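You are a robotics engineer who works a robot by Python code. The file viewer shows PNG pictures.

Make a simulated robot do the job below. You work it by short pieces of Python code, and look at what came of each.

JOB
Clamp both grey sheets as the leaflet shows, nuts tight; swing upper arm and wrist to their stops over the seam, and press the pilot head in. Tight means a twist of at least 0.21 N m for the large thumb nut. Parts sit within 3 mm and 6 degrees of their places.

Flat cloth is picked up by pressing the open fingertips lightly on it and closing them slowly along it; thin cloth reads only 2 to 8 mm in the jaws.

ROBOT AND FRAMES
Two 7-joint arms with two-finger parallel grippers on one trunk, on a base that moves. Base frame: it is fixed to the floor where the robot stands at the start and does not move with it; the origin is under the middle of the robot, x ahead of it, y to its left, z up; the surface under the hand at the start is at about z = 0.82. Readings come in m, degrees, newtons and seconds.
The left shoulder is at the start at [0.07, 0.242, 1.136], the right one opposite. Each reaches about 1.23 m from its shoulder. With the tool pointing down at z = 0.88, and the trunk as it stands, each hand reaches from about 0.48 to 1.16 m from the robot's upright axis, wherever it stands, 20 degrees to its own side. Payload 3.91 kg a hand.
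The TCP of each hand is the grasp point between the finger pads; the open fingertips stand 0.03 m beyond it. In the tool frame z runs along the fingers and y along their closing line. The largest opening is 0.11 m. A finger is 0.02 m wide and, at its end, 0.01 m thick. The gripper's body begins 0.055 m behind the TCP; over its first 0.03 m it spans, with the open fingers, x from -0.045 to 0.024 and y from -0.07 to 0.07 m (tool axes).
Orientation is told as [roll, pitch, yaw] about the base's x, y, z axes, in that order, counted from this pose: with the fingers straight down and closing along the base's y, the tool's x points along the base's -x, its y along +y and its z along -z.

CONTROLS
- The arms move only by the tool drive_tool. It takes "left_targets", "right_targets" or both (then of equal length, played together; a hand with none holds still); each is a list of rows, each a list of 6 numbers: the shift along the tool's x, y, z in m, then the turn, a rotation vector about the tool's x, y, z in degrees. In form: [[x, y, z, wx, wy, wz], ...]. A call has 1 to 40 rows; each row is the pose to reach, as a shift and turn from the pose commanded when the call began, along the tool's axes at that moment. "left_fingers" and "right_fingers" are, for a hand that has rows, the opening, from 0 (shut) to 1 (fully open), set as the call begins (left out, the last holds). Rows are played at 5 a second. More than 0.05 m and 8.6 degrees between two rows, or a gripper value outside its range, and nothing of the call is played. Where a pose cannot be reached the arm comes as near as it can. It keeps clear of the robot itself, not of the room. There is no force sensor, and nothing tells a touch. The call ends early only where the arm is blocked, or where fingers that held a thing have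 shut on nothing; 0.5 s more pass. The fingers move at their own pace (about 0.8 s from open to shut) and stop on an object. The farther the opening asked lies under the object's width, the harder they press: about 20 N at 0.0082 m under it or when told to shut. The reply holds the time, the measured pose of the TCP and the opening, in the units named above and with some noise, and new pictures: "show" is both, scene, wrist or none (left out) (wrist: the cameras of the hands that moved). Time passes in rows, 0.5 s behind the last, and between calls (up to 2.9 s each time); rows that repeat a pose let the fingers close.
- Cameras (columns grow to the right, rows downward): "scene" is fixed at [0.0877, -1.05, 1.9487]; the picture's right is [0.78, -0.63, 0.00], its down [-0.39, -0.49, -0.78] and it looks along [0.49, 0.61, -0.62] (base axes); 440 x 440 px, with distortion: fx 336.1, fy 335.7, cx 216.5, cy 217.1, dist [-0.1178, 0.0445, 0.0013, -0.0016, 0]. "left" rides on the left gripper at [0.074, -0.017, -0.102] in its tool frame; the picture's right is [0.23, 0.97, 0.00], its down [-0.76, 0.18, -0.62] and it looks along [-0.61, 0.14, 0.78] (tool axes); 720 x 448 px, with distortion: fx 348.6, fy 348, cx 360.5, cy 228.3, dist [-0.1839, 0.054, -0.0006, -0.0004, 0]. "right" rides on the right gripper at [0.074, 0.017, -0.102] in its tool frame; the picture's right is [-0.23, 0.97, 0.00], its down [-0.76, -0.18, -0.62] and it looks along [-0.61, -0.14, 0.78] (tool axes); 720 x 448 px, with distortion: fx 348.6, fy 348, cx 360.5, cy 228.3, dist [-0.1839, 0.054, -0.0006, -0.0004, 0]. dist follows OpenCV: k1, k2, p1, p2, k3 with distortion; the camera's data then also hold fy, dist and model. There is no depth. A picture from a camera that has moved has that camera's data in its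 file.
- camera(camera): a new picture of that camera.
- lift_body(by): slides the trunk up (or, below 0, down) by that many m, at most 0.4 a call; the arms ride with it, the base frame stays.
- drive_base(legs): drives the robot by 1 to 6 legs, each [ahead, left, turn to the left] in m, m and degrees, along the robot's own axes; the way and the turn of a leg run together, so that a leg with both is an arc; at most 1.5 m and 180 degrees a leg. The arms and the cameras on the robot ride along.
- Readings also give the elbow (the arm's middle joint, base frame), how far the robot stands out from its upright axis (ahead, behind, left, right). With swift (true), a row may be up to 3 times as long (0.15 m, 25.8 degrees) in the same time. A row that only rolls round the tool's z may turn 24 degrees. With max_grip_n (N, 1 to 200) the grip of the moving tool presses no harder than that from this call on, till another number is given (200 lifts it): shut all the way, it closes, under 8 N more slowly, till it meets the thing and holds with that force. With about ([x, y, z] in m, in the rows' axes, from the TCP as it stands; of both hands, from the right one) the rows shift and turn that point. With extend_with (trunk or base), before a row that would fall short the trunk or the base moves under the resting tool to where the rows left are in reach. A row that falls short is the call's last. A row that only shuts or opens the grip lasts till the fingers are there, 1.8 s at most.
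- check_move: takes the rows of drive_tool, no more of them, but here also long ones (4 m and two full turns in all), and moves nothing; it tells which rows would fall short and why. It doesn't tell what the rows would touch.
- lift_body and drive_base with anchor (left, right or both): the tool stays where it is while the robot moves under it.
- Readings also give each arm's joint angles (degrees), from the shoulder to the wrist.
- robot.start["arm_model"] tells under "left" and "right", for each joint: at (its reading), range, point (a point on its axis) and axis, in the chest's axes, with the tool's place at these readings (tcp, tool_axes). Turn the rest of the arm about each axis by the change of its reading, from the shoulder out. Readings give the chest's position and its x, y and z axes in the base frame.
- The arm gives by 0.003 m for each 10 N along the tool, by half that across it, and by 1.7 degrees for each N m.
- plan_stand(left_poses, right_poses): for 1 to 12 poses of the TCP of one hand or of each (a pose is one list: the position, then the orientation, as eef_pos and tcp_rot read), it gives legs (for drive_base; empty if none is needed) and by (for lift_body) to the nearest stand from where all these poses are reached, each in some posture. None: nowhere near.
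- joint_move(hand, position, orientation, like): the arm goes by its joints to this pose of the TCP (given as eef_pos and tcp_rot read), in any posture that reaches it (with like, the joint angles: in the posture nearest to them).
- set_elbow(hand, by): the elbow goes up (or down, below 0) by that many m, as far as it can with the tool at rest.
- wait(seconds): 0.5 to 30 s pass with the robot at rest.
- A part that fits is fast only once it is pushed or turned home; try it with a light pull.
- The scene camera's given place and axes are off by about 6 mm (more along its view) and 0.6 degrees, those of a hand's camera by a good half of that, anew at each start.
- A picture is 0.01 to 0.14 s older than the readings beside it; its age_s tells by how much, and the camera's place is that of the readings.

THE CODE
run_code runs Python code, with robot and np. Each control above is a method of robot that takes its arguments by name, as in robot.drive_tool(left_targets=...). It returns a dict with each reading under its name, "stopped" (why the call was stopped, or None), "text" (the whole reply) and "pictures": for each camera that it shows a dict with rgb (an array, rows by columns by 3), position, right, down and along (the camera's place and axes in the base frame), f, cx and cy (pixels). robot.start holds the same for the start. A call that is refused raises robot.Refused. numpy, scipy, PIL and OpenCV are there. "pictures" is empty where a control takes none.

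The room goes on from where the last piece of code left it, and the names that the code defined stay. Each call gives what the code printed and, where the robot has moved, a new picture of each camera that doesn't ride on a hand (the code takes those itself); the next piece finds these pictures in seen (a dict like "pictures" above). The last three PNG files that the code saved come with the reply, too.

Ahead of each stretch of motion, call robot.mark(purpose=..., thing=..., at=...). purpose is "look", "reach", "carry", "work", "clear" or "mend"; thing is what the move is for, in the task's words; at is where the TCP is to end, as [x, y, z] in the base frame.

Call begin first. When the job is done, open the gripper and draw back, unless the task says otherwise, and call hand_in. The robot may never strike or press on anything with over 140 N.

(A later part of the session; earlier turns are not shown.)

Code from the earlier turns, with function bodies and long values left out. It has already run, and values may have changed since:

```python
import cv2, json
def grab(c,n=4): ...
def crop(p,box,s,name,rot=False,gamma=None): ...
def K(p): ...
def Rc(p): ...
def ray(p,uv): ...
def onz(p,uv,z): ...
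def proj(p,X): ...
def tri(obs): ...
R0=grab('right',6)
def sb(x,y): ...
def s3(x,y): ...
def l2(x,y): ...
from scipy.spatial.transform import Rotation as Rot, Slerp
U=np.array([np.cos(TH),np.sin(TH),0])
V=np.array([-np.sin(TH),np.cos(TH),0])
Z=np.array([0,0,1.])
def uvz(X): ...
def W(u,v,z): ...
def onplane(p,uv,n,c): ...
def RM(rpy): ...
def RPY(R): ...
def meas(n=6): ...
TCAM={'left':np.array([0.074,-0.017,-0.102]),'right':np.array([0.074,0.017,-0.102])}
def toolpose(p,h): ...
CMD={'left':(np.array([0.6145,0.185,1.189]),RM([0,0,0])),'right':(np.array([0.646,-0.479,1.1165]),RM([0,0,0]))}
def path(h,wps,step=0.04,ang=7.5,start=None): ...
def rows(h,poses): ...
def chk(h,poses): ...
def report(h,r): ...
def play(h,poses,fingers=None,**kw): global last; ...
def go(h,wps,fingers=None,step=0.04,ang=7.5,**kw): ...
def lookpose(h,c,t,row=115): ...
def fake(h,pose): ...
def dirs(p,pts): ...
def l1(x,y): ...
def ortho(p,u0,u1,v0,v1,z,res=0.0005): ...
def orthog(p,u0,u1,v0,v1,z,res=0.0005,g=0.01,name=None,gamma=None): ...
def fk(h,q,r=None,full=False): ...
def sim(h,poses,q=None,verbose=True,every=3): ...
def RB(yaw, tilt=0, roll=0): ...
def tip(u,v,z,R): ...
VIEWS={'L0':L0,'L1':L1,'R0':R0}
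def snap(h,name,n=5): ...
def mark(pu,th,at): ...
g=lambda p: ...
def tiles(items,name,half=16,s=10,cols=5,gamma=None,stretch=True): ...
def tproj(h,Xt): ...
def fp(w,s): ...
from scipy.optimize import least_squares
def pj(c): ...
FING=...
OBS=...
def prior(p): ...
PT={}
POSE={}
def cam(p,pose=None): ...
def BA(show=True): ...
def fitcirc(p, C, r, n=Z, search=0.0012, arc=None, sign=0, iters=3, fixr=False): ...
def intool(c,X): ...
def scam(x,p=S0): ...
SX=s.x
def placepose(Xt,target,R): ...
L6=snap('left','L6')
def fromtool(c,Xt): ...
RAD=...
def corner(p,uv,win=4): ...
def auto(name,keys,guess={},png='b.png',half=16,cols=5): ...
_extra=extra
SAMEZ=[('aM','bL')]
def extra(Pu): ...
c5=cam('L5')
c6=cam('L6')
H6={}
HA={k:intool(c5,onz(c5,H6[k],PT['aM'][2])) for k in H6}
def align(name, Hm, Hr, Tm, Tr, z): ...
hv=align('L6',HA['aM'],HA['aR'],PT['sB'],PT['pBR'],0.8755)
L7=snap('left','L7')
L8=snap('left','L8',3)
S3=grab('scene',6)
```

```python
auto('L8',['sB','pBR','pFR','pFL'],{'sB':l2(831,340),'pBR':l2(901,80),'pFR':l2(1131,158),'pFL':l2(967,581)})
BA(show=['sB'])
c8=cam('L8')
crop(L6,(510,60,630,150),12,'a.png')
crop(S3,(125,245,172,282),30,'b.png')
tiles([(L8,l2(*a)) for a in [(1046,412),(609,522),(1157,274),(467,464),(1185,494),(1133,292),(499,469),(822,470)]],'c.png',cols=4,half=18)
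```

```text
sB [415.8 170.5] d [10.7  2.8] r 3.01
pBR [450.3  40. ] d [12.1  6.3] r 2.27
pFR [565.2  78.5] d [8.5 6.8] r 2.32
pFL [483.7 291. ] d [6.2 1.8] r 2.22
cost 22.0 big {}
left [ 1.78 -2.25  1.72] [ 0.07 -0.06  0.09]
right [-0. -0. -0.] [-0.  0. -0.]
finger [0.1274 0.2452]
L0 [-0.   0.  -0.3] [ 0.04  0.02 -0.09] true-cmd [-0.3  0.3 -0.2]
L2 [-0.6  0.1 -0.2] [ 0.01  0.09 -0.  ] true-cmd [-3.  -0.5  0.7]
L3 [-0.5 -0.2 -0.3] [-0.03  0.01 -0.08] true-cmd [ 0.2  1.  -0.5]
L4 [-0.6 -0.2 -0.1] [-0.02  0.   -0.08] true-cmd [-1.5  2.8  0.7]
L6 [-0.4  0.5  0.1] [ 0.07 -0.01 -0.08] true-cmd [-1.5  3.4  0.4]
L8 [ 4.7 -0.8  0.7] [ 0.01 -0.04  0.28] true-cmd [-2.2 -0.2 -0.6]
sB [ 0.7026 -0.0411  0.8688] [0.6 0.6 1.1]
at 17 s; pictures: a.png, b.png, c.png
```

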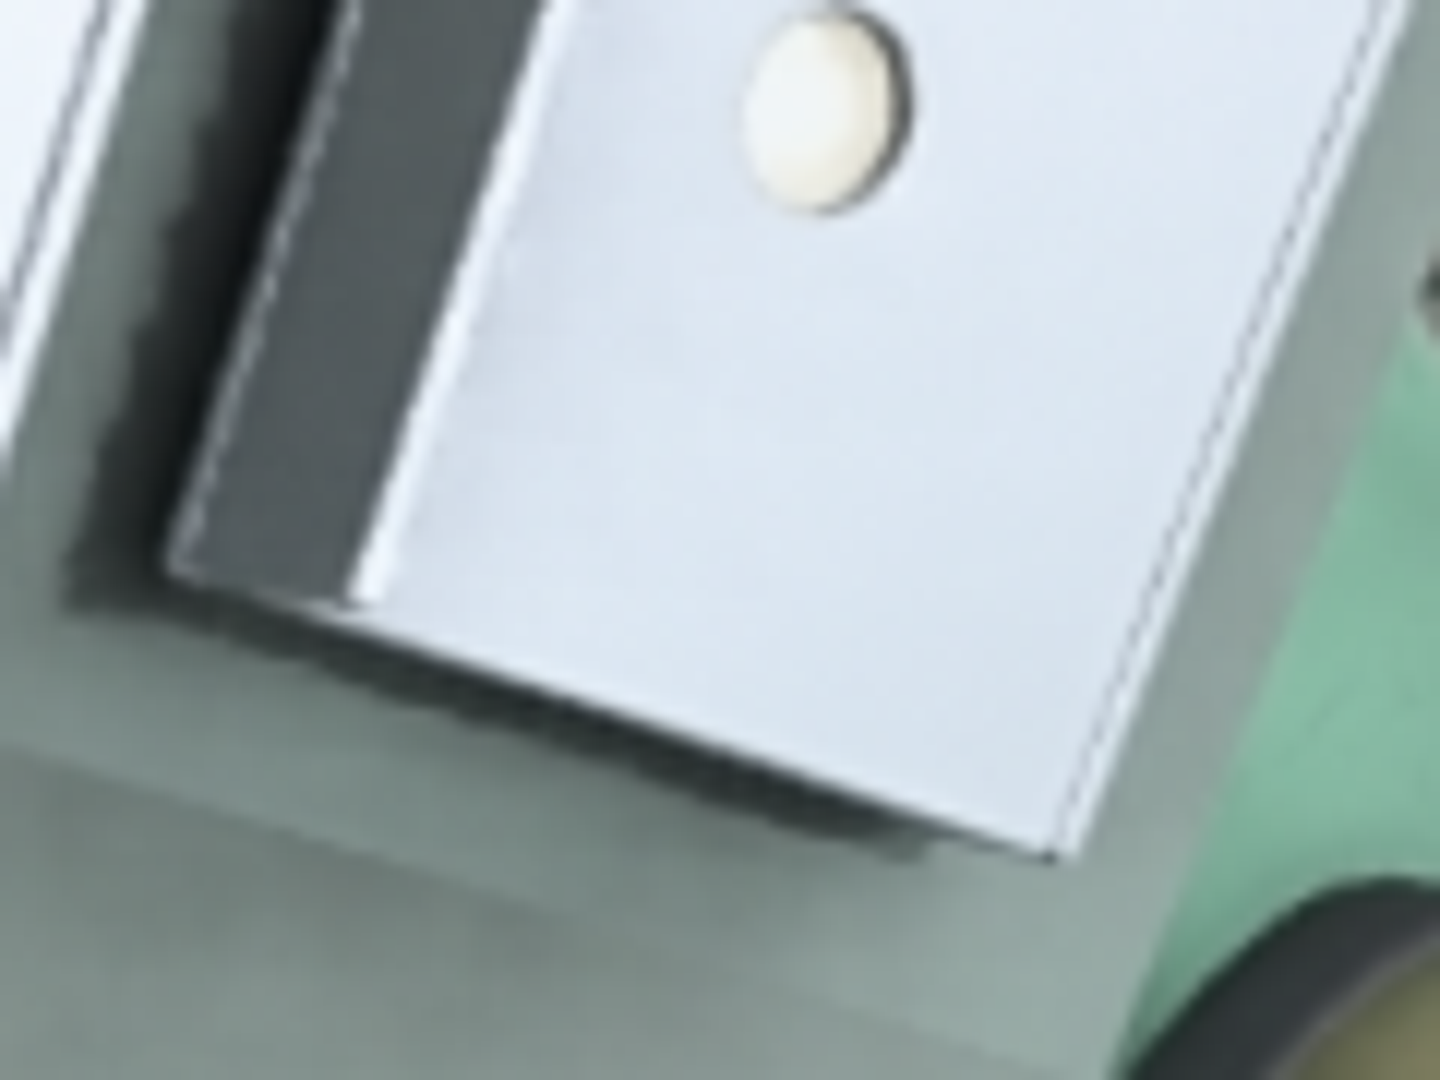

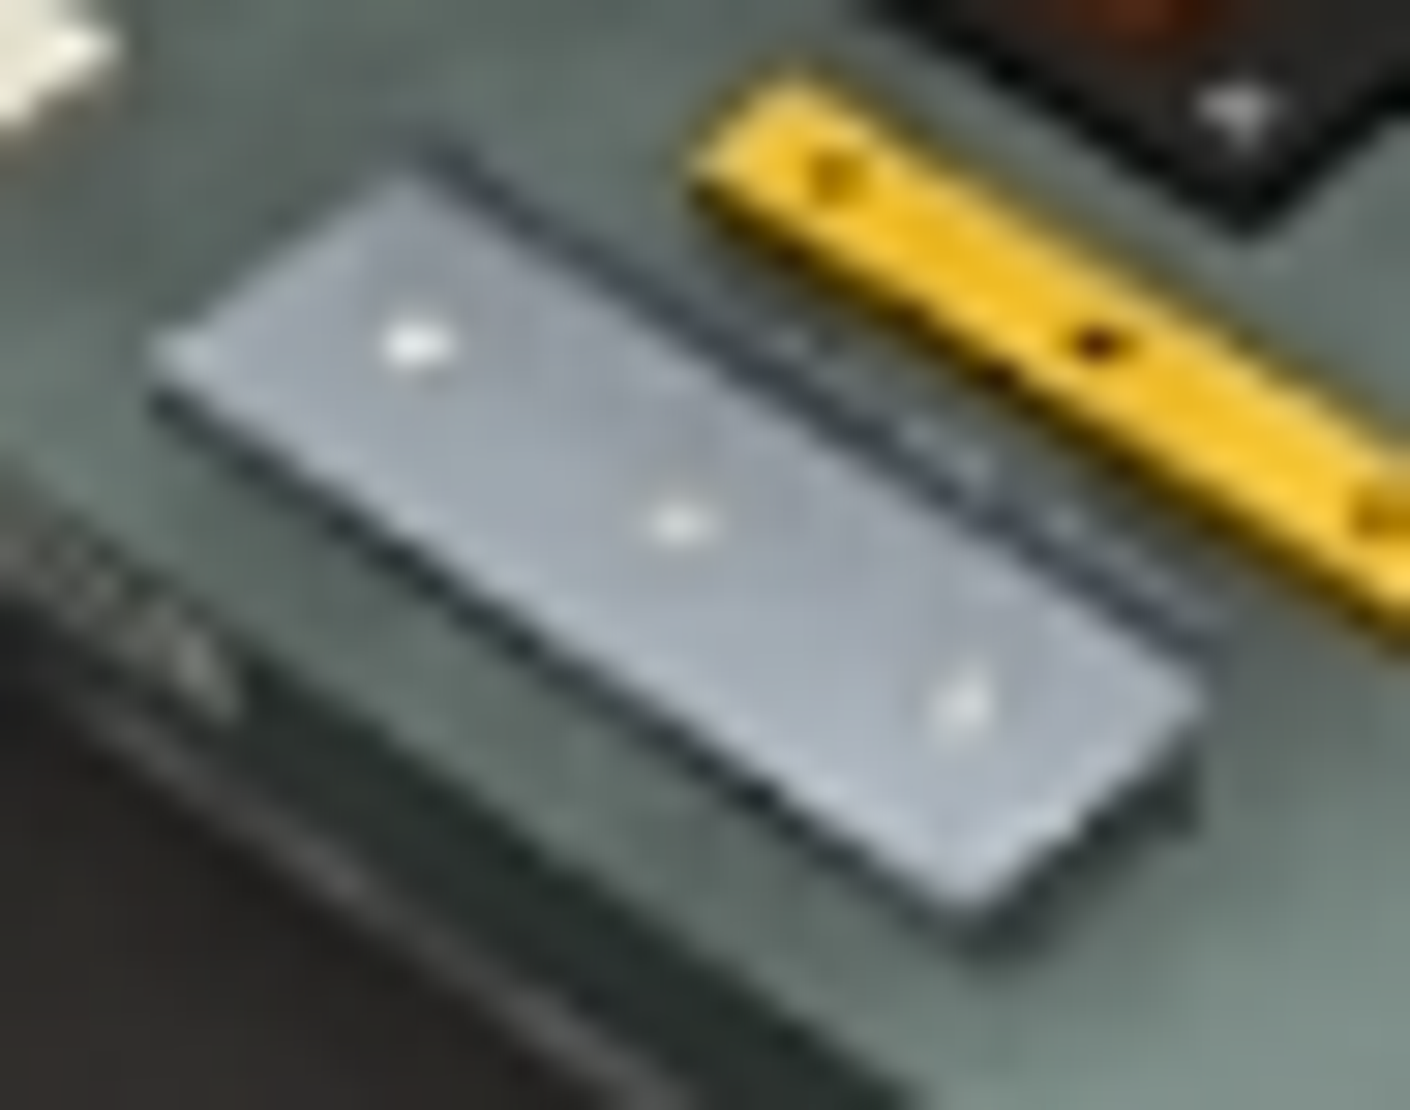

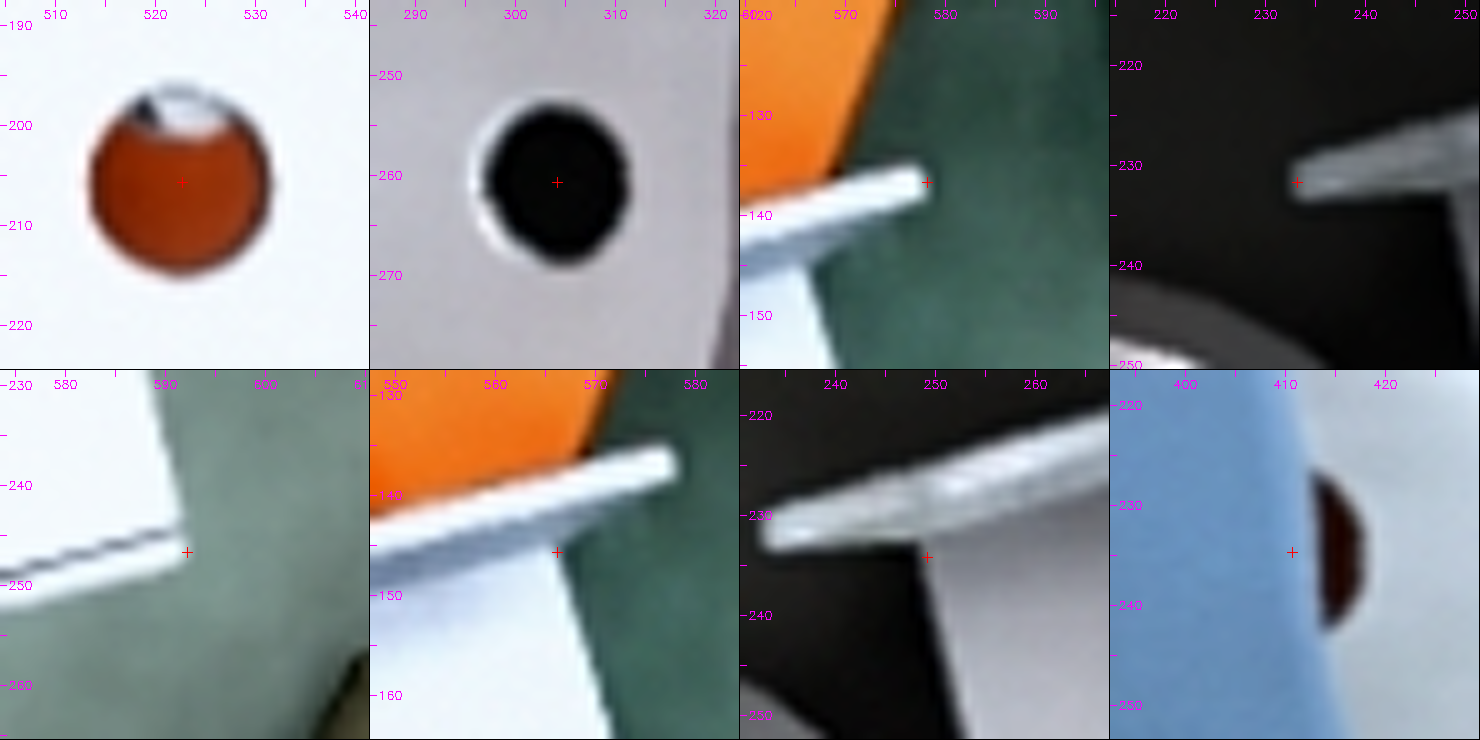

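```python
L8['read']=toolpose(L8,'left'); BA(show=['sB','sF','pBL','pFL','cBL']); c8=cam('L8')
BM=np.stack([U,V,Z],1)
def pnp(obs,t0,R0_):
    def f(x):
        R=Rot.from_rotvec(x[3:]).as_matrix()@R0_
        return np.concatenate([(proj(c,t0+x[:3]+R@np.array(m))[0]-uv) for c,m,uv in obs])
    s=least_squares(f,np.zeros(6),x_scale=1e-3); print('res',np.round(s.fun.reshape(-1,2),1).tolist(),'sd',np.round(0.4*np.sqrt(np.diag(np.linalg.inv(s.jac.T@s.jac)))*[1e3,1e3,1e3,57,57,57],2))
    return t0+s.x[:3],Rot.from_rotvec(s.x[3:]).as_matrix()@R0_
ob=[(c8,(0,-.06,0),(522.6,205.7)),(c8,(0,.06,0),(303.4,261.0)),(c8,(.0253,-.09,.016),(578.0,136.5)),(c8,(.0253,.09,.016),(232.8,231.6)),(c8,(-.0297,-.09,0),(592.4,247.5)),(c8,(.0243,-.09,0),(566,145)),(c8,(.0243,.09,0),(248.3,232.6))]
ts,Rs=pnp(ob,W(0.7,0,0.865),Rot.from_euler('z',-60,degrees=True).as_matrix()@BM)
print(uvz(ts),Rot.from_matrix(BM.T@Rs).as_euler('ZYX',degrees=True))
for m in [(0,-.06,0),(0,.06,0),(.0253,-.09,0),(.0253,0,0),(.0253,.09,0),(-.0297,-.09,0),(-.0297,.09,0)]: print(m,uvz(ts+Rs@np.array(m)))
for k in ['sF','sB','pBL','pFL','cBL']: print(k,Rs.T@(PT[k]-ts))
print('post',Rs.T@(W(0.8035,0.0593,0.86)-ts))
t,R=POSE['L8']; print('tip',Rs.T@(t+0.03*R[:,2]-ts))
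print(proj(scam(SX),[ts+Rs@np.array(m) for m in [(0,-.06,0),(-.0297,-.09,0)]]),(95+57.5-.45,150+79.2-.45),(95+50.5-.45,150+80.3-.45))
```

```text
cost 8.4 big {}
left [ 1.53 -2.33  1.88] [ 0.11 -0.    0.04]
right [-0. -0.  0.] [-0.  0.  0.]
finger [0.1002 0.1878]
L0 [ 0.3  0.2 -0.1] [ 0.04 -0.02  0.01] true-cmd [ 0.1  0.5 -0.1]
L2 [-0.4  0.1 -0.1] [0.02 0.07 0.04] true-cmd [-2.8 -0.5  0.8]
L3 [-0.1 -0.1 -0.1] [-0.02 -0.01 -0.04] true-cmd [ 0.6  1.  -0.4]
L4 [-0.3 -0.3 -0. ] [-0.02 -0.   -0.07] true-cmd [-1.2  2.7  0.7]
L6 [0.3 0.6 0.1] [ 0.05 -0.05  0.04] true-cmd [-0.8  3.5  0.4]
L8 [ 0.2 -0.4  0.3] [-0.02  0.01 -0.02] true-cmd [-2.   0.5  1.1]
cBL [0.7308 0.0544 0.8465] [0.7 0.6 1.3]
pBL [0.7031 0.0194 0.8671] [0.5 0.6 1. ]
pFL [0.6431 0.0193 0.8671] [0.5 0.5 1. ]
sB [ 0.7033 -0.0406  0.8689] [0.5 0.6 1.1]
sF [ 0.6433 -0.0407  0.8689] [0.5 0.5 1.1]
res [[-0.1, 0.2], [0.7, 0.2], [-0.1, -0.4], [-0.1, 0.1], [-0.1, 0.3], [0.1, 0.0], [-0.3, -0.3]] sd [0.19 0.15 0.19 0.48 0.3  0.1 ]
[ 0.6959 -0.0055  0.8642] [-62.8451  25.2473  -8.9613]
(0, -0.06, 0) [ 0.645  -0.0361  0.8727]
(0, 0.06, 0) [0.7469 0.0251 0.8558]
(0.0253, -0.09, 0) [ 0.63   -0.0717  0.8661]
(0.0253, 0, 0) [ 0.7064 -0.0258  0.8534]
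(0.0253, 0.09, 0) [0.7828 0.02   0.8408]
(-0.0297, -0.09, 0) [ 0.6073 -0.0275  0.8896]
(-0.0297, 0.09, 0) [0.7601 0.0643 0.8642]
sF [ 0.0046 -0.0632 -0.0026]
sB [ 0.0293 -0.0123  0.0173]
pBL [-0.0183  0.0184 -0.0027]
pFL [-0.043  -0.0326 -0.0224]
cBL [-0.0262  0.0626 -0.0224]
post [-0.0059  0.1249  0.0121]
tip [0.0275 0.0102 0.0346]
[[152.4717 229.0518]
 [145.1719 229.656 ]] (152.05, 228.75) (145.05, 229.85000000000002)
at 17 s; pictures: none, as the robot has not moved
```

```python
def boxpts(lo,hi,n=(5,9,4)):
    return np.array(np.meshgrid(*[np.linspace(lo[i],hi[i],n[i]) for i in range(3)])).reshape(3,-1).T
def handpts(h,w):
    y=max(0.056,w/2+0.016); c=TCAM[h]
    d={'body':boxpts((-.045,-y,-.125),(.026,y,-.055),(6,11,6)),'camera':boxpts(c+(-.02,-.025,-.035),c+(.03,.025,.012),(5,5,5))}
    d['fing']=np.vstack([boxpts((-.01,s*w/2,0.005),(.01,s*(w/2+.01),.03),(3,3,6)) for s in (1,-1)]+[boxpts((-.011,s*w/2,-.055),(.011,s*(w/2+.014),.005),(3,3,8)) for s in (1,-1)])
    return d
def dcyl(X,u,v,r,z0,z1):
    dr=np.hypot(X[:,0]-u,X[:,1]-v)-r; dz=np.maximum(z0-X[:,2],X[:,2]-z1)
    return np.where((dr<0)&(dz<0),np.maximum(dr,dz),np.hypot(np.maximum(dr,0),np.maximum(dz,0)))
def dbox(X,lo,hi):
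    d=np.maximum(np.array(lo)-X,X-np.array(hi)); return np.where(d.max(1)<0,d.max(1),np.linalg.norm(np.maximum(d,0),axis=1))
OB={'post':(dcyl,(.8035,.0593,.02,.83,.943)),'link1':(dbox,((.792,-.07,.917),(.815,.06,.937))),'knob1':(dcyl,(.8035,-.005,.01,.93,.97)),'hub':(dcyl,(.8035,-.0707,.018,.917,.958)),
'link2':(dbox,((.792,-.17,.937),(.815,-.07,.955))),'knob2':(dcyl,(.8035,-.115,.01,.95,.988)),'ring':(dcyl,(.8035,-.1707,.018,.93,.958)),'head':(dcyl,(.673,-.223,.018,.82,.916)),
'shelf':(dbox,((.678,-.66,1.158),(.9,.68,1.175))),'leaf':(dbox,((.683,-.62,1.17),(.9,.65,1.45))),'wall':(dbox,((.875,-2,0),(1,2,3))),'bench':(dbox,((.43,-2,.78),(.9,.68,.82))),'copper':(dbox,((.615,-.135,.82),(.731,.055,.8465))),
'feeder':(dbox,((.62,-.58,.82),(.84,-.30,.93))),'locator':(dbox,((.61,.32,.82),(.72,.62,.91))),'pillar':(dbox,((.815,-1.04,0),(1,-.94,3)))}
for k in ['sF','sB','pFL','pFR','pBL','pBR']: q_=uvz(PT[k]); OB[k]=(dcyl,(q_[0],q_[1],.004,.84,q_[2]))
def clear(h,poses,w,held=None,lim=0.02,q=None):
    best={}; d=handpts(h,w)
    if held is not None: d['held']=held
    q=np.array(last[h+'_joint angles']) if q is None else q
    for i,(p,R) in enumerate(poses):
        q=sim(h,[(p,R)],q,False); pts=fk(h,q,full=True)[2]
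        parts={k:((p+v@R.T)@BM,0) for k,v in d.items()}
        s_=np.linspace(0,1,15)[:,None]; wr=p-0.19*R[:,2]
        parts['forearm']=((pts[3]*(1-s_)+wr*s_)@BM,np.interp(s_[:,0],[0,.1,.8,1],[.052,.045,.045,.04])); parts['upper']=((pts[1]*(1-s_)+pts[3]*s_)@BM,0.055)
        parts['neck']=((p-(0.125+0.065*s_)*R[:,2])@BM,0.04)
        for k,(X,r_) in parts.items():
            for o,(f,a) in OB.items():
                m=(f(X,*a)-r_).min()
                if m<lim and m<best.get((k,o),(9,))[0]: best[(k,o)]=(m,i)
    print('clear:',', '.join(f'{k[0]}-{k[1]} {v[0]*1000:.0f}@{v[1]}' for k,v in sorted(best.items(),key=lambda kv:kv[1][0])),'| n',len(poses),'q',np.round(q),'elbow',np.round(uvz(pts[3]),3))
    return q
def sheetgrip(ts,Rs,a,b,c,tilt):
    R=Rs@BM.T@RB(90,tilt); return (ts+Rs@np.array([a,b,c])-0.03*R[:,2],R)
def slerp(Ra,Rb,f): return Ra@Rot.from_rotvec(f*Rot.from_matrix(Ra.T@Rb).as_rotvec()).as_matrix()
g1=sheetgrip(ts,Rs,.0253,.008,.032,-20); g2=sheetgrip(ts,Rs,.0253,.012,.0062,-20)
m1=tip(0.708,-0.028,0.888,slerp(CMD['left'][1],g1[1],0.2))
pp=path('left',[m1,g1]); q=clear('left',pp,0.014); sim('left',pp); chk('left',pp+[g2])
clear('left',path('left',[g2],step=0.005,start=g1),0.014,q=q);
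```

```text
clear: forearm-shelf -27@11, upper-shelf -21@11, forearm-leaf -16@11, upper-leaf -16@11, body-hub -8@9, body-link2 -3@9, body-knob2 3@11, body-knob1 6@4, fing-sB 12@9, neck-shelf 12@2, body-link1 14@9 | n 12 q [  95.   31. -103.  103.  -90.  106.  -71.] elbow [0.644 0.352 1.17 ]
2 q [ 89.  46. -92. 112. -86.  81. -24.] elbow [0.594 0.482 1.129] wrist [ 0.724 -0.001  1.106] res 0.0
5 q [ 91.  41. -95. 108. -85.  91. -40.] elbow [0.615 0.438 1.142] wrist [ 0.737 -0.046  1.102] res 0.0
8 q [ 93.  36. -99. 105. -86. 100. -55.] elbow [0.632 0.393 1.156] wrist [ 0.739 -0.092  1.092] res 0.0
11 q [  95.   31. -103.  103.  -90.  106.  -71.] elbow [0.644 0.352 1.17 ] wrist [ 0.728 -0.133  1.076] res 0.0
every row is in reach
clear: forearm-shelf -25@0, upper-shelf -20@0, upper-leaf -15@0, forearm-leaf -14@0, fing-copper 2@5, body-link2 3@0, body-knob2 4@0, fing-sB 6@5, body-hub 7@3, body-link1 15@2 | n 6 q [  94.   32. -104.  104.  -91.  105.  -71.] elbow [0.642 0.36  1.158]
at 17 s; pictures: scene
```

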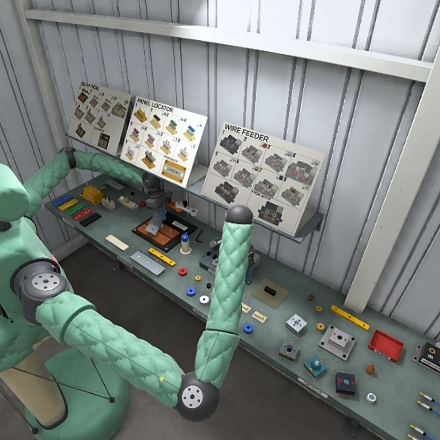

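```python
def sheetpts():
    return np.vstack([boxpts((-.0297,-.09,-.002),(.0263,.09,0),(10,37,2)),boxpts((.0243,-.09,0),(.0263,.09,.016),(2,37,4)),boxpts((-.0297,-.09,-.012),(-.0277,.09,0),(2,37,4))])
from scipy.spatial import cKDTree
_tr=cKDTree((ts+sheetpts()@Rs.T)@BM)
OB['sheetA']=(lambda X:_tr.query(X)[0],())
Rl=CMD['left'][1]
pl=path('left',[(CMD['left'][0]+W(-0.008,0.012,0.006),Rl),tip(0.675,0.08,0.89,Rl),tip(0.60,0.24,0.90,RB(90,5))],step=0.035)
clear('left',pl,0.0)
g1=sheetgrip(ts,Rs,.0253,.015,.0075,-32)
h1=(g1[0]-0.028*g1[1][:,2],g1[1]); h2=(g1[0]-0.10*g1[1][:,2]+W(-0.03,0,-0.01),g1[1])
print(uvz(g1[0]),uvz(g1[1][:,2]),RPY(g1[1]),uvz(h2[0]))
pr=path('right',[h2]); q=clear('right',pr,0.03); sim('right',pr)
clear('right',path('right',[h1,g1],step=0.01,start=h2),0.014,q=q)
chk('right',pr+[h1,g1])
def fp(w,s): return tproj('right',[[x,s*w/2,0.03] for x in (0.01,-0.01)])
tiles([(R0,(250,200),fp(.11,-1)),(R0,(500,150),fp(.11,1))],'a.png',half=30,s=10,cols=2)
```

```text
clear: forearm-shelf 8@0, fing-sheetA 14@2, neck-shelf 15@5, body-knob1 17@0, body-post 18@0, fing-pBL 18@1 | n 10 q [ 90.  80. -92. 133. -90.  84. -24.] elbow [0.368 0.702 1.135]
[ 0.7165 -0.0363  0.883 ] [ 0.1691  0.5279 -0.8323] [ 27.1326 -20.7303  30.0738] [ 0.6696 -0.0891  0.9562]
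clear: forearm-shelf 18@13, neck-shelf 18@13 | n 15 q [ 61.  28. -58. 114.  78. -82.  40.] elbow [ 0.385 -0.573  0.916]
2 q [  69.   64.  -49.  116.   95. -108.   44.] elbow [ 0.151 -0.77   1.066] wrist [ 0.538 -0.528  1.273] res 0.0
5 q [  67.   56.  -50.  119.   93. -101.   46.] elbow [ 0.213 -0.742  1.032] wrist [ 0.558 -0.443  1.237] res 0.0
8 q [ 65.  47. -52. 120.  89. -95.  46.] elbow [ 0.278 -0.7    0.993] wrist [ 0.582 -0.359  1.198] res 0.0
11 q [ 63.  38. -55. 118.  83. -88.  44.] elbow [ 0.336 -0.642  0.953] wrist [ 0.608 -0.275  1.157] res 0.0
14 q [ 61.  28. -58. 114.  78. -82.  40.] elbow [ 0.385 -0.573  0.916] wrist [ 0.637 -0.189  1.114] res 0.0
clear: fing-copper 1@10, fing-sheetA 3@10, fing-sB 4@10, upper-bench 14@10, forearm-bench 17@10 | n 11 q [ 59.  22. -62. 105.  72. -77.  37.] elbow [ 0.405 -0.522  0.885]
every row is in reach
at 17 s; pictures: scene, a.png
```

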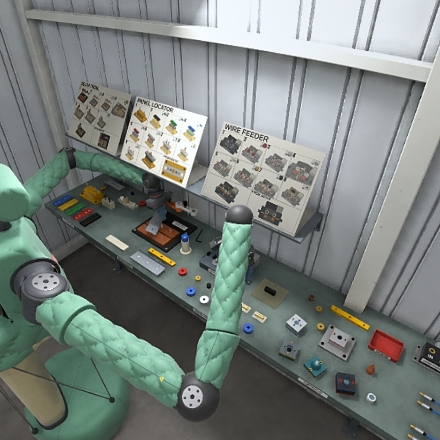

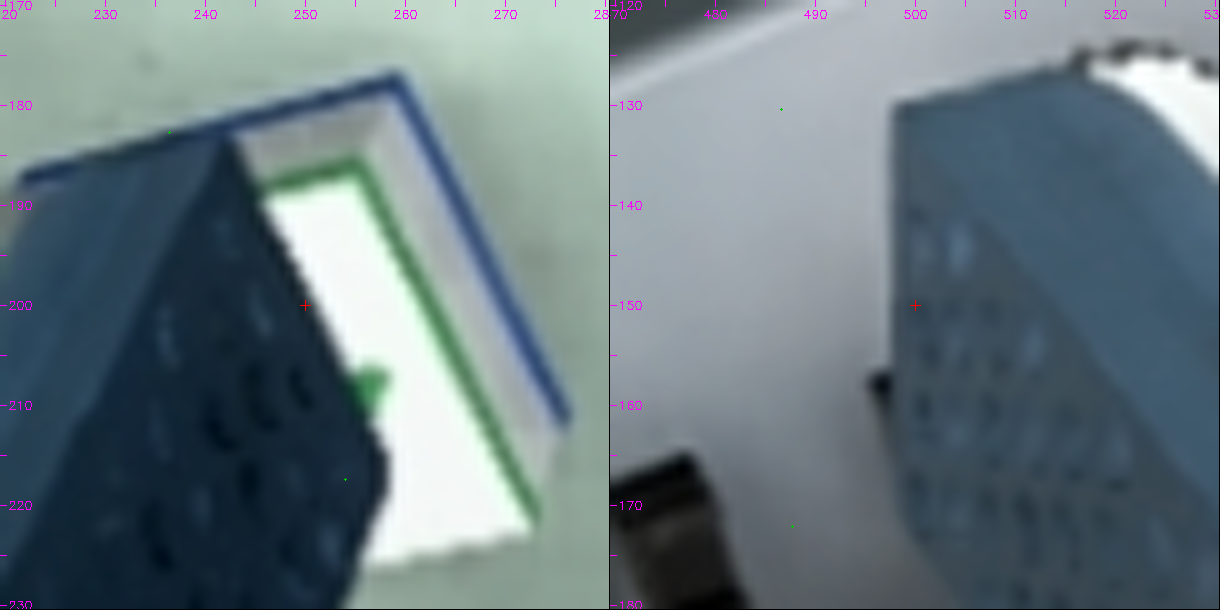

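```python
FING['right']=[(.11,-1,1,(242.7,182.4)),(.11,-1,-1,(258.9,216.5)),(.11,1,1,(497.7,129.8)),(.11,1,-1,(498.0,169.8))]
def play2(pl,pr,lf=None,rf=None,**kw):
    global last
    n=max(len(pl),len(pr)); pl=pl+[pl[-1]]*(n-len(pl)); pr=pr+[pr[-1]]*(n-len(pr))
    a={'left_targets':rows('left',pl),'right_targets':rows('right',pr)}
    if lf is not None:a['left_fingers']=float(lf)
    if rf is not None:a['right_fingers']=float(rf)
    r=robot.drive_tool(**a,**kw); last=r; CMD['left']=pl[-1];CMD['right']=pr[-1]; report('left',r);report('right',r)
    if r['stopped']: print(r['text'])
mark('mend','grey sheet',g1[0])
last=robot.set_elbow(hand='right',by=0.12); report('right',last)
h3=(W(0.60,-0.13,0.965),slerp(CMD['right'][1],g1[1],0.85))
pr=path('right',[(W(0.54,-0.30,1.0),slerp(CMD['right'][1],g1[1],0.55)),h3],step=0.042); clear('right',pr,0.05)
play2(pl,pr,rf=0.25)
R1=snap('right','R1'); crop(R1,(0,0,720,448),2,'a.png')
L9=snap('left','L9'); crop(L9,(0,0,720,448),2,'c.png')
```

```text
t 19.4 stopped None uvz [ 0.5182 -0.6146  1.1163] rot [0.1, 0.1, 0.0] err mm [-1.4 -0.7 -0.2] deg [ 0.1  0.1 -0. ] w 0.1102 q [116.4, 74.9, -100.5, 113.0, 102.0, -100.9, 38.7] elbow [ 0.0529 -0.7876  1.2128] chest z 1.1358
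clear:  | n 13 q [ 98.  41. -99. 124.  92. -55.  53.] elbow [ 0.359 -0.667  1.187]
t 20.1 stopped stopped in row 1 (left hand): the held thing left the tool; the commanded pose is now the measured one uvz [ 0.7227 -0.0184  0.9124] rot [0.0, 14.8, 103.3] err mm [ 122.7 -261.   -17.5] deg [-9.54 -2.25  0.1 ] w 0.0 q [87.4, 50.1, -90.5, 115.3, -89.9, 73.6, -12.0] elbow [0.5791 0.5168 1.1212] chest z 1.1356
t 20.1 stopped stopped in row 1 (left hand): the held thing left the tool; the commanded pose is now the measured one uvz [ 0.5186 -0.591   1.1086] rot [1.3, -0.3, 1.5] err mm [ -81.4 -461.   143.6] deg [-25.68  10.63 -27.43] w 0.0338 q [115.2, 74.5, -99.7, 114.9, 102.7, -99.0, 39.6] elbow [ 0.059  -0.7896  1.2072] chest z 1.1356
time: 20.1
left_eef_pos: [0.7078, 0.1471, 0.9124]
left_tcp_rot: [0.0, 14.8, 103.3]
left_width: 0.0
left_joint angles: [87.4, 50.1, -90.5, 115.3, -89.9, 73.6, -12.0]
left_elbow: [0.4458, 0.6354, 1.1212]
right_eef_pos: [0.6399, -0.457, 1.1086]
right_tcp_rot: [1.3, -0.3, 1.5]
right_width: 0.0338
right_joint angles: [115.2, 74.5, -99.7, 114.9, 102.7, -99.0, 39.6]
right_elbow: [0.2378, -0.7553, 1.2072]
left joints allow a turn about the tool's z of: [160.0, -180.0]
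right joints allow a turn about the tool's z of: [130.0, -210.0]
trunk travel left (down, up): [-0.581, 0.359]
robot x, y, heading: [-0.0027, 0.0004, 0.2]
stands out: [0.765, 0.27, 0.711, 0.842]
chest position: [0.01, -0.0017, 1.1356]
chest axes: [[1.0, -0.0001, -0.0082], [0.0001, 1.0, 0.0014], [0.0082, -0.0014, 1.0]]
stopped in row 1 (left hand): the held thing left the tool; the commanded pose is now the measured one
R1 cam-derived minus cmd mm [ -81.8 -460.1  142.7] [-25.71  10.54 -27.56]
L9 cam-derived minus cmd mm [ 124.1 -260.   -17.4] [-9.35 -2.23  0.02]
at 20 s; pictures: scene, a.png, c.png
```

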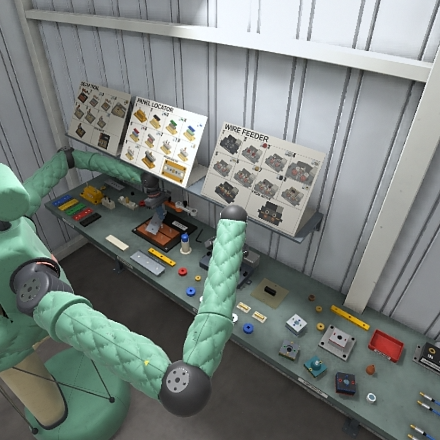

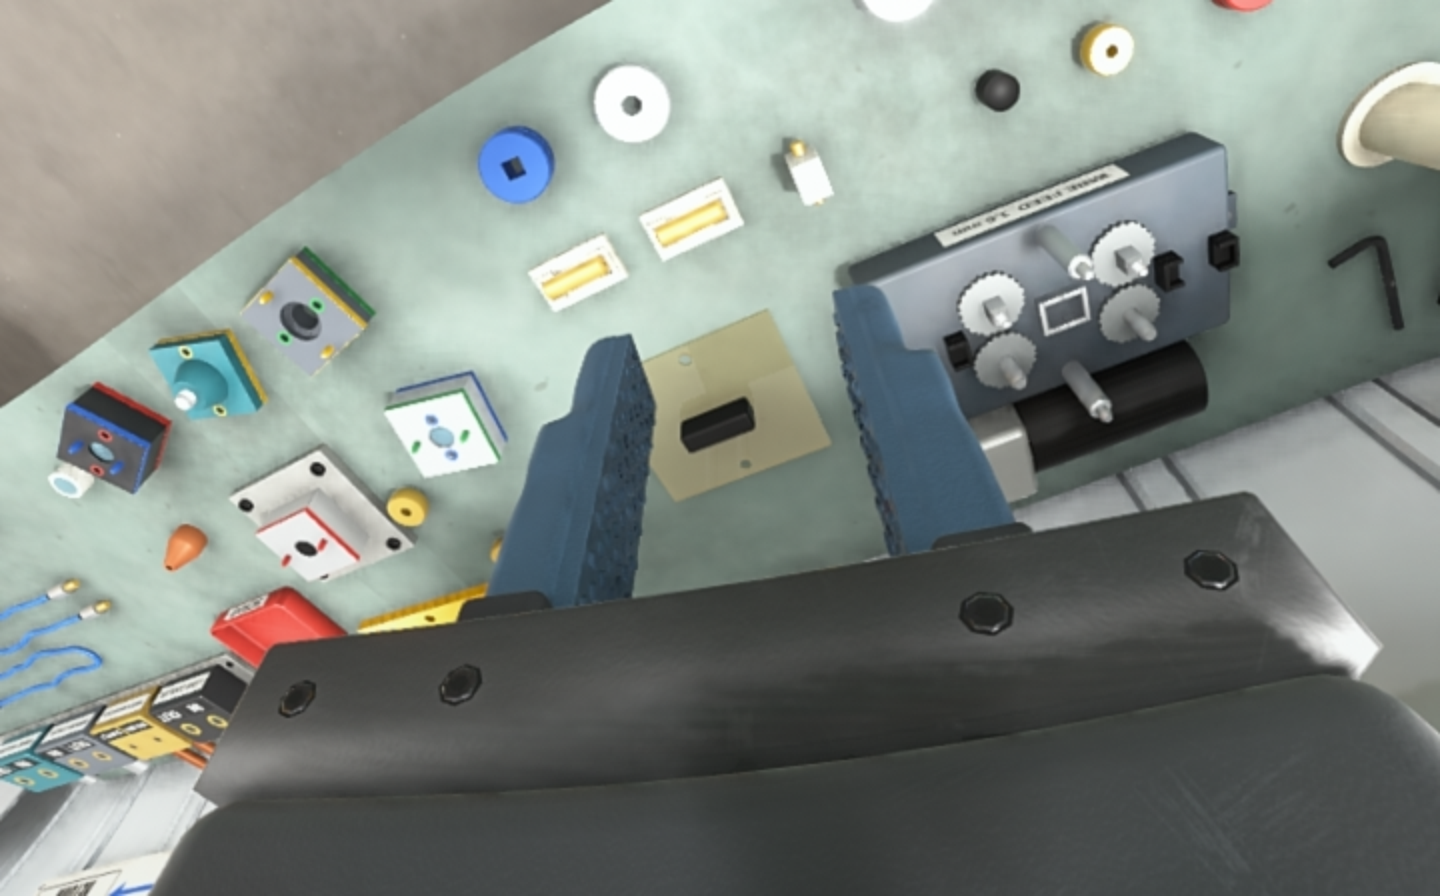

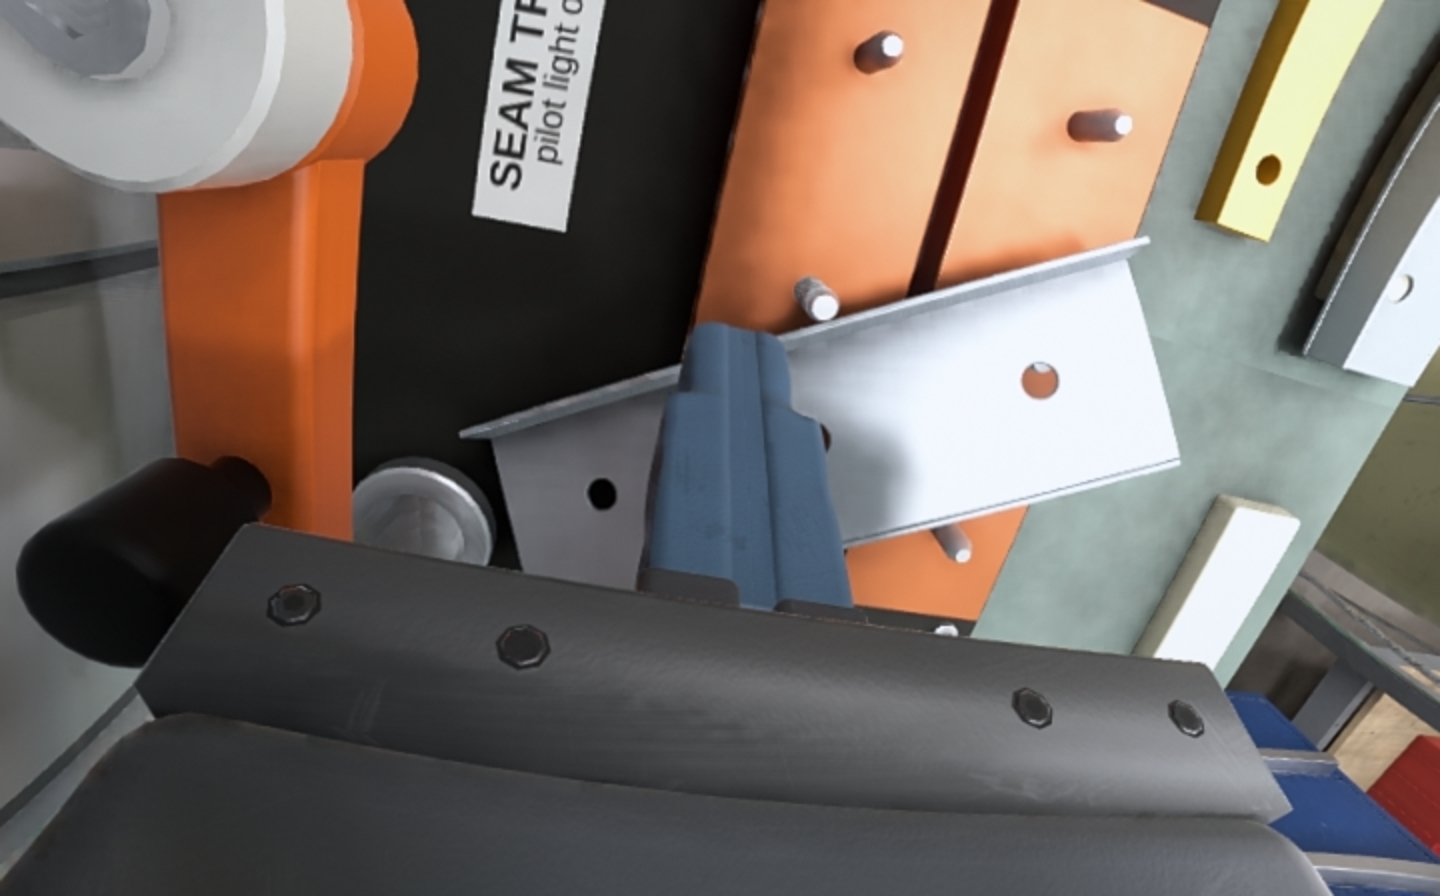

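```python
def resync(h,p):
    t,R=toolpose(p,h); CMD[h]=((t+p['read'][0])/2,slerp(R,p['read'][1],0.5)); p['cmd']=CMD[h]
resync('left',L9);resync('right',R1)
pl=path('left',[tip(0.71,0.0,0.889,Rl),tip(0.675,0.08,0.89,Rl),tip(0.60,0.24,0.90,RB(90,5))],step=0.035); clear('left',pl,0.02)
pr=path('right',[(W(0.54,-0.30,1.0),slerp(CMD['right'][1],g1[1],0.55)),h3],step=0.042); clear('right',pr,0.05)
play2(pl,pr,lf=0.15,rf=0.25)
R2=snap('right','R2'); crop(R2,(0,0,720,448),2,'a.png')
L10=snap('left','L10'); crop(L10,(0,0,720,448),2,'c.png')
```

```text
clear: forearm-shelf 8@0, fing-sheetA 13@0, neck-shelf 15@4 | n 9 q [ 90.  80. -92. 134. -90.  84. -23.] elbow [0.37  0.703 1.134]
clear:  | n 13 q [ 97.  41. -99. 124.  92. -55.  53.] elbow [ 0.359 -0.667  1.185]
t 24.0 stopped None uvz [0.5987 0.244  0.9298] rot [0.1, 5.4, 103.3] err mm [-1.3  1.4 -0.1] deg [-0.41  0.01  0.09] w 0.0161 q [89.0, 80.9, -90.4, 134.8, -89.2, 84.1, -22.9] elbow [0.3626 0.7073 1.1323] chest z 1.1355
t 24.0 stopped None uvz [ 0.6022 -0.1315  0.9634] rot [23.7, -16.7, 26.0] err mm [ 2.2 -1.5 -1.6] deg [-0.01  0.1  -0.06] w 0.0274 q [97.3, 41.2, -98.2, 124.8, 92.1, -55.3, 53.7] elbow [ 0.3548 -0.6685  1.1826] chest z 1.1355
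R2 cam-derived minus cmd mm [ 1.7  0.3 -1.3] [-0.03  0.18 -0.17]
L10 cam-derived minus cmd mm [1.2 1.2 0.4] [-0.36  0.16  0.18]
at 24 s; pictures: scene, a.png, c.png
```

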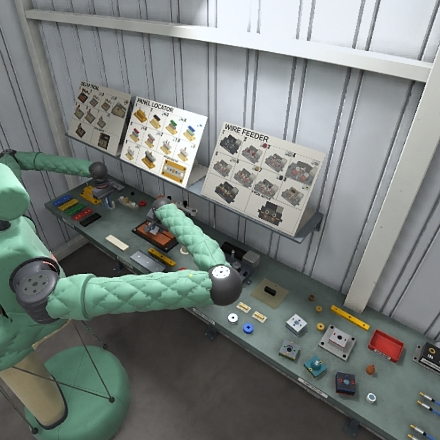

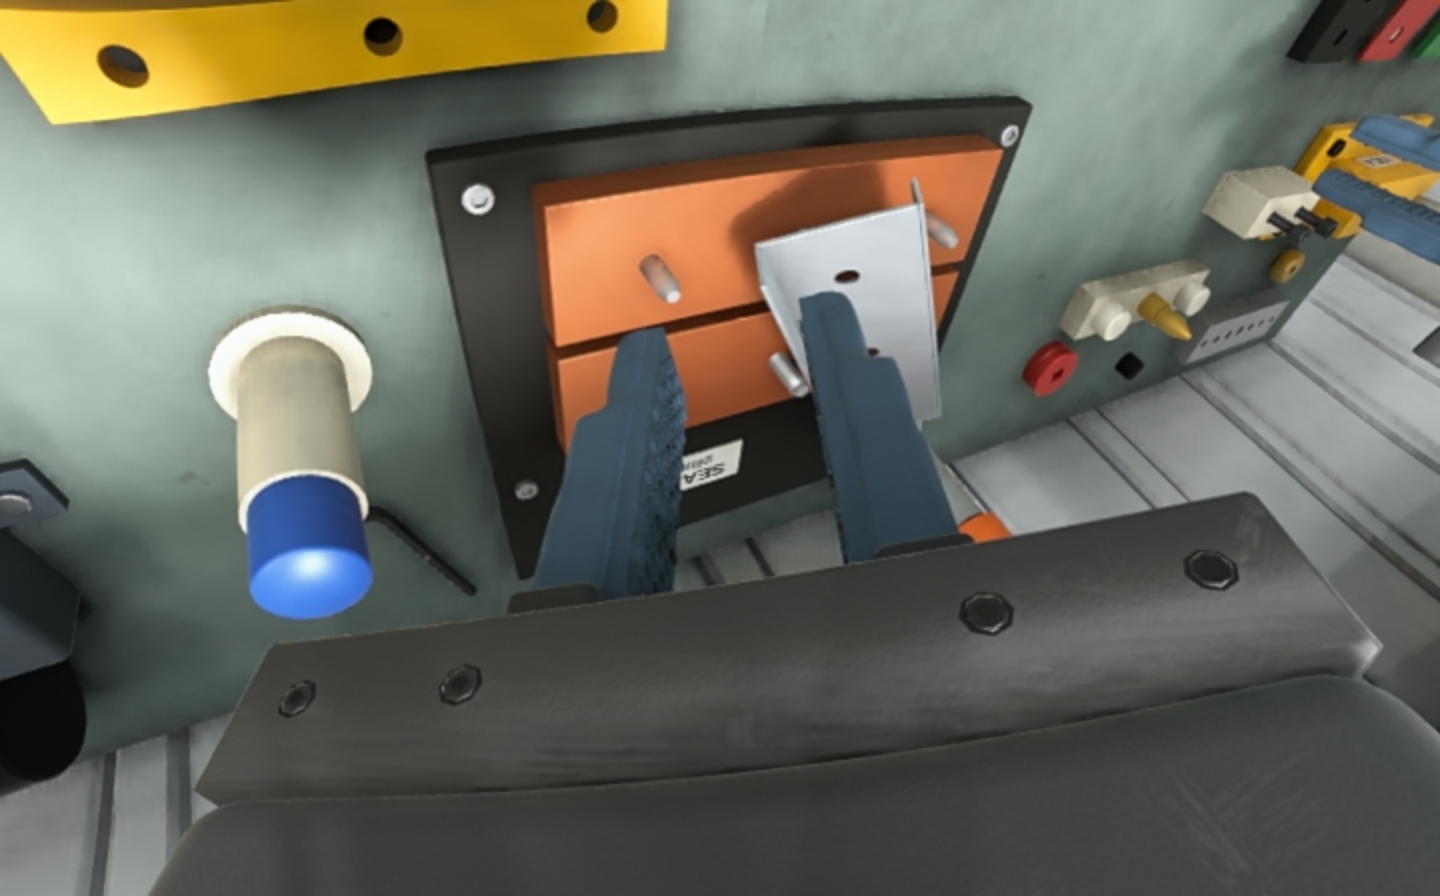

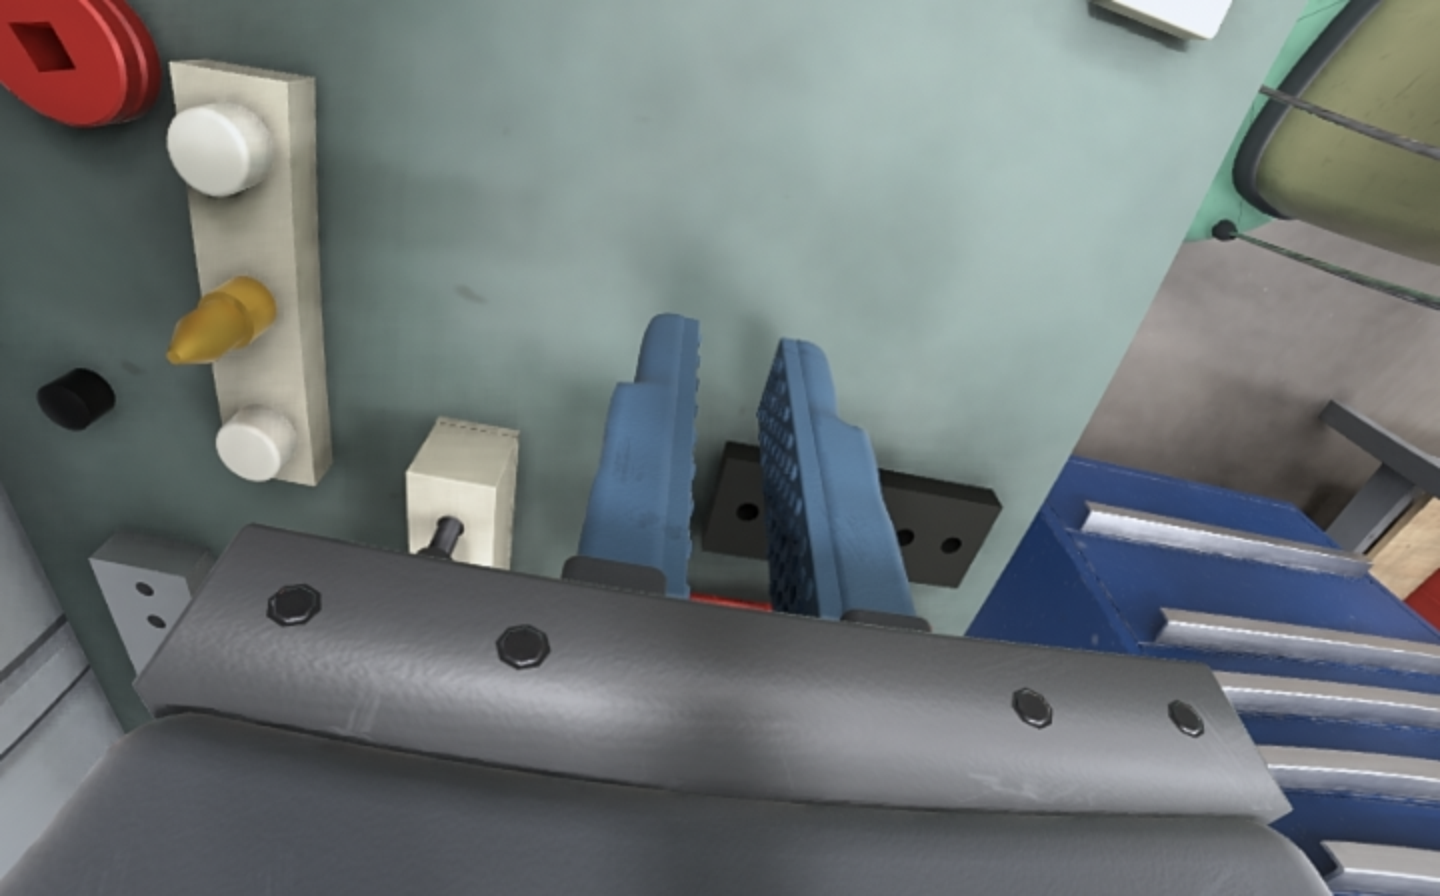

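```python
auto('L9',['sB','pBR','pFR','pFL'],{'sB':l2(824,306),'pBR':l2(893,47),'pFR':l2(1123,125),'pFL':l2(963,554)})
auto('R2',['FR','FL','pFR','pFL','sB','cFR','cFL'],{'FR':l2(478,200),'FL':l2(1010,136),'pFR':l2(673,296),'pFL':l2(951,243),'sB':l2(799,392),'cFR':l2(546,207),'cFL':l2(1003,149)})
tiles([(R2,(335,178)),(R2,(405,160)),(R2,(458,100)),(R2,(385,133))],'a.png',half=25,s=9,cols=4)
```

```text
sB [412.  153.4] d [0.6 0.7] r 3.03
pBR [445.8  22.5] d [0.6 2. ] r 2.24
pFR [561.3  62. ] d [-0.5  1.7] r 2.2
pFL [481.  277.4] d [-0.4 -0.3] r 2.09
FR [238.6  99.5] d [ 5.3 -1.5] r 4.94
FL [504.5  67.4] d [ 4.7 -1.1] r 5.09
pFR [336.4 147.8] d [ 6.4 -1.3] r 2.07
pFL [476.  120.7] d [ 5.3 -1.2] r 2.41
sB [400.2 194.8] d [ 4.8 -1.1] r 2.96
cFR [271.9 103. ] d [ 6.  -1.1]
cFL [501.6  73.5] d [ 5.9 -1.9]
at 24 s; pictures: b.png, a.png
```

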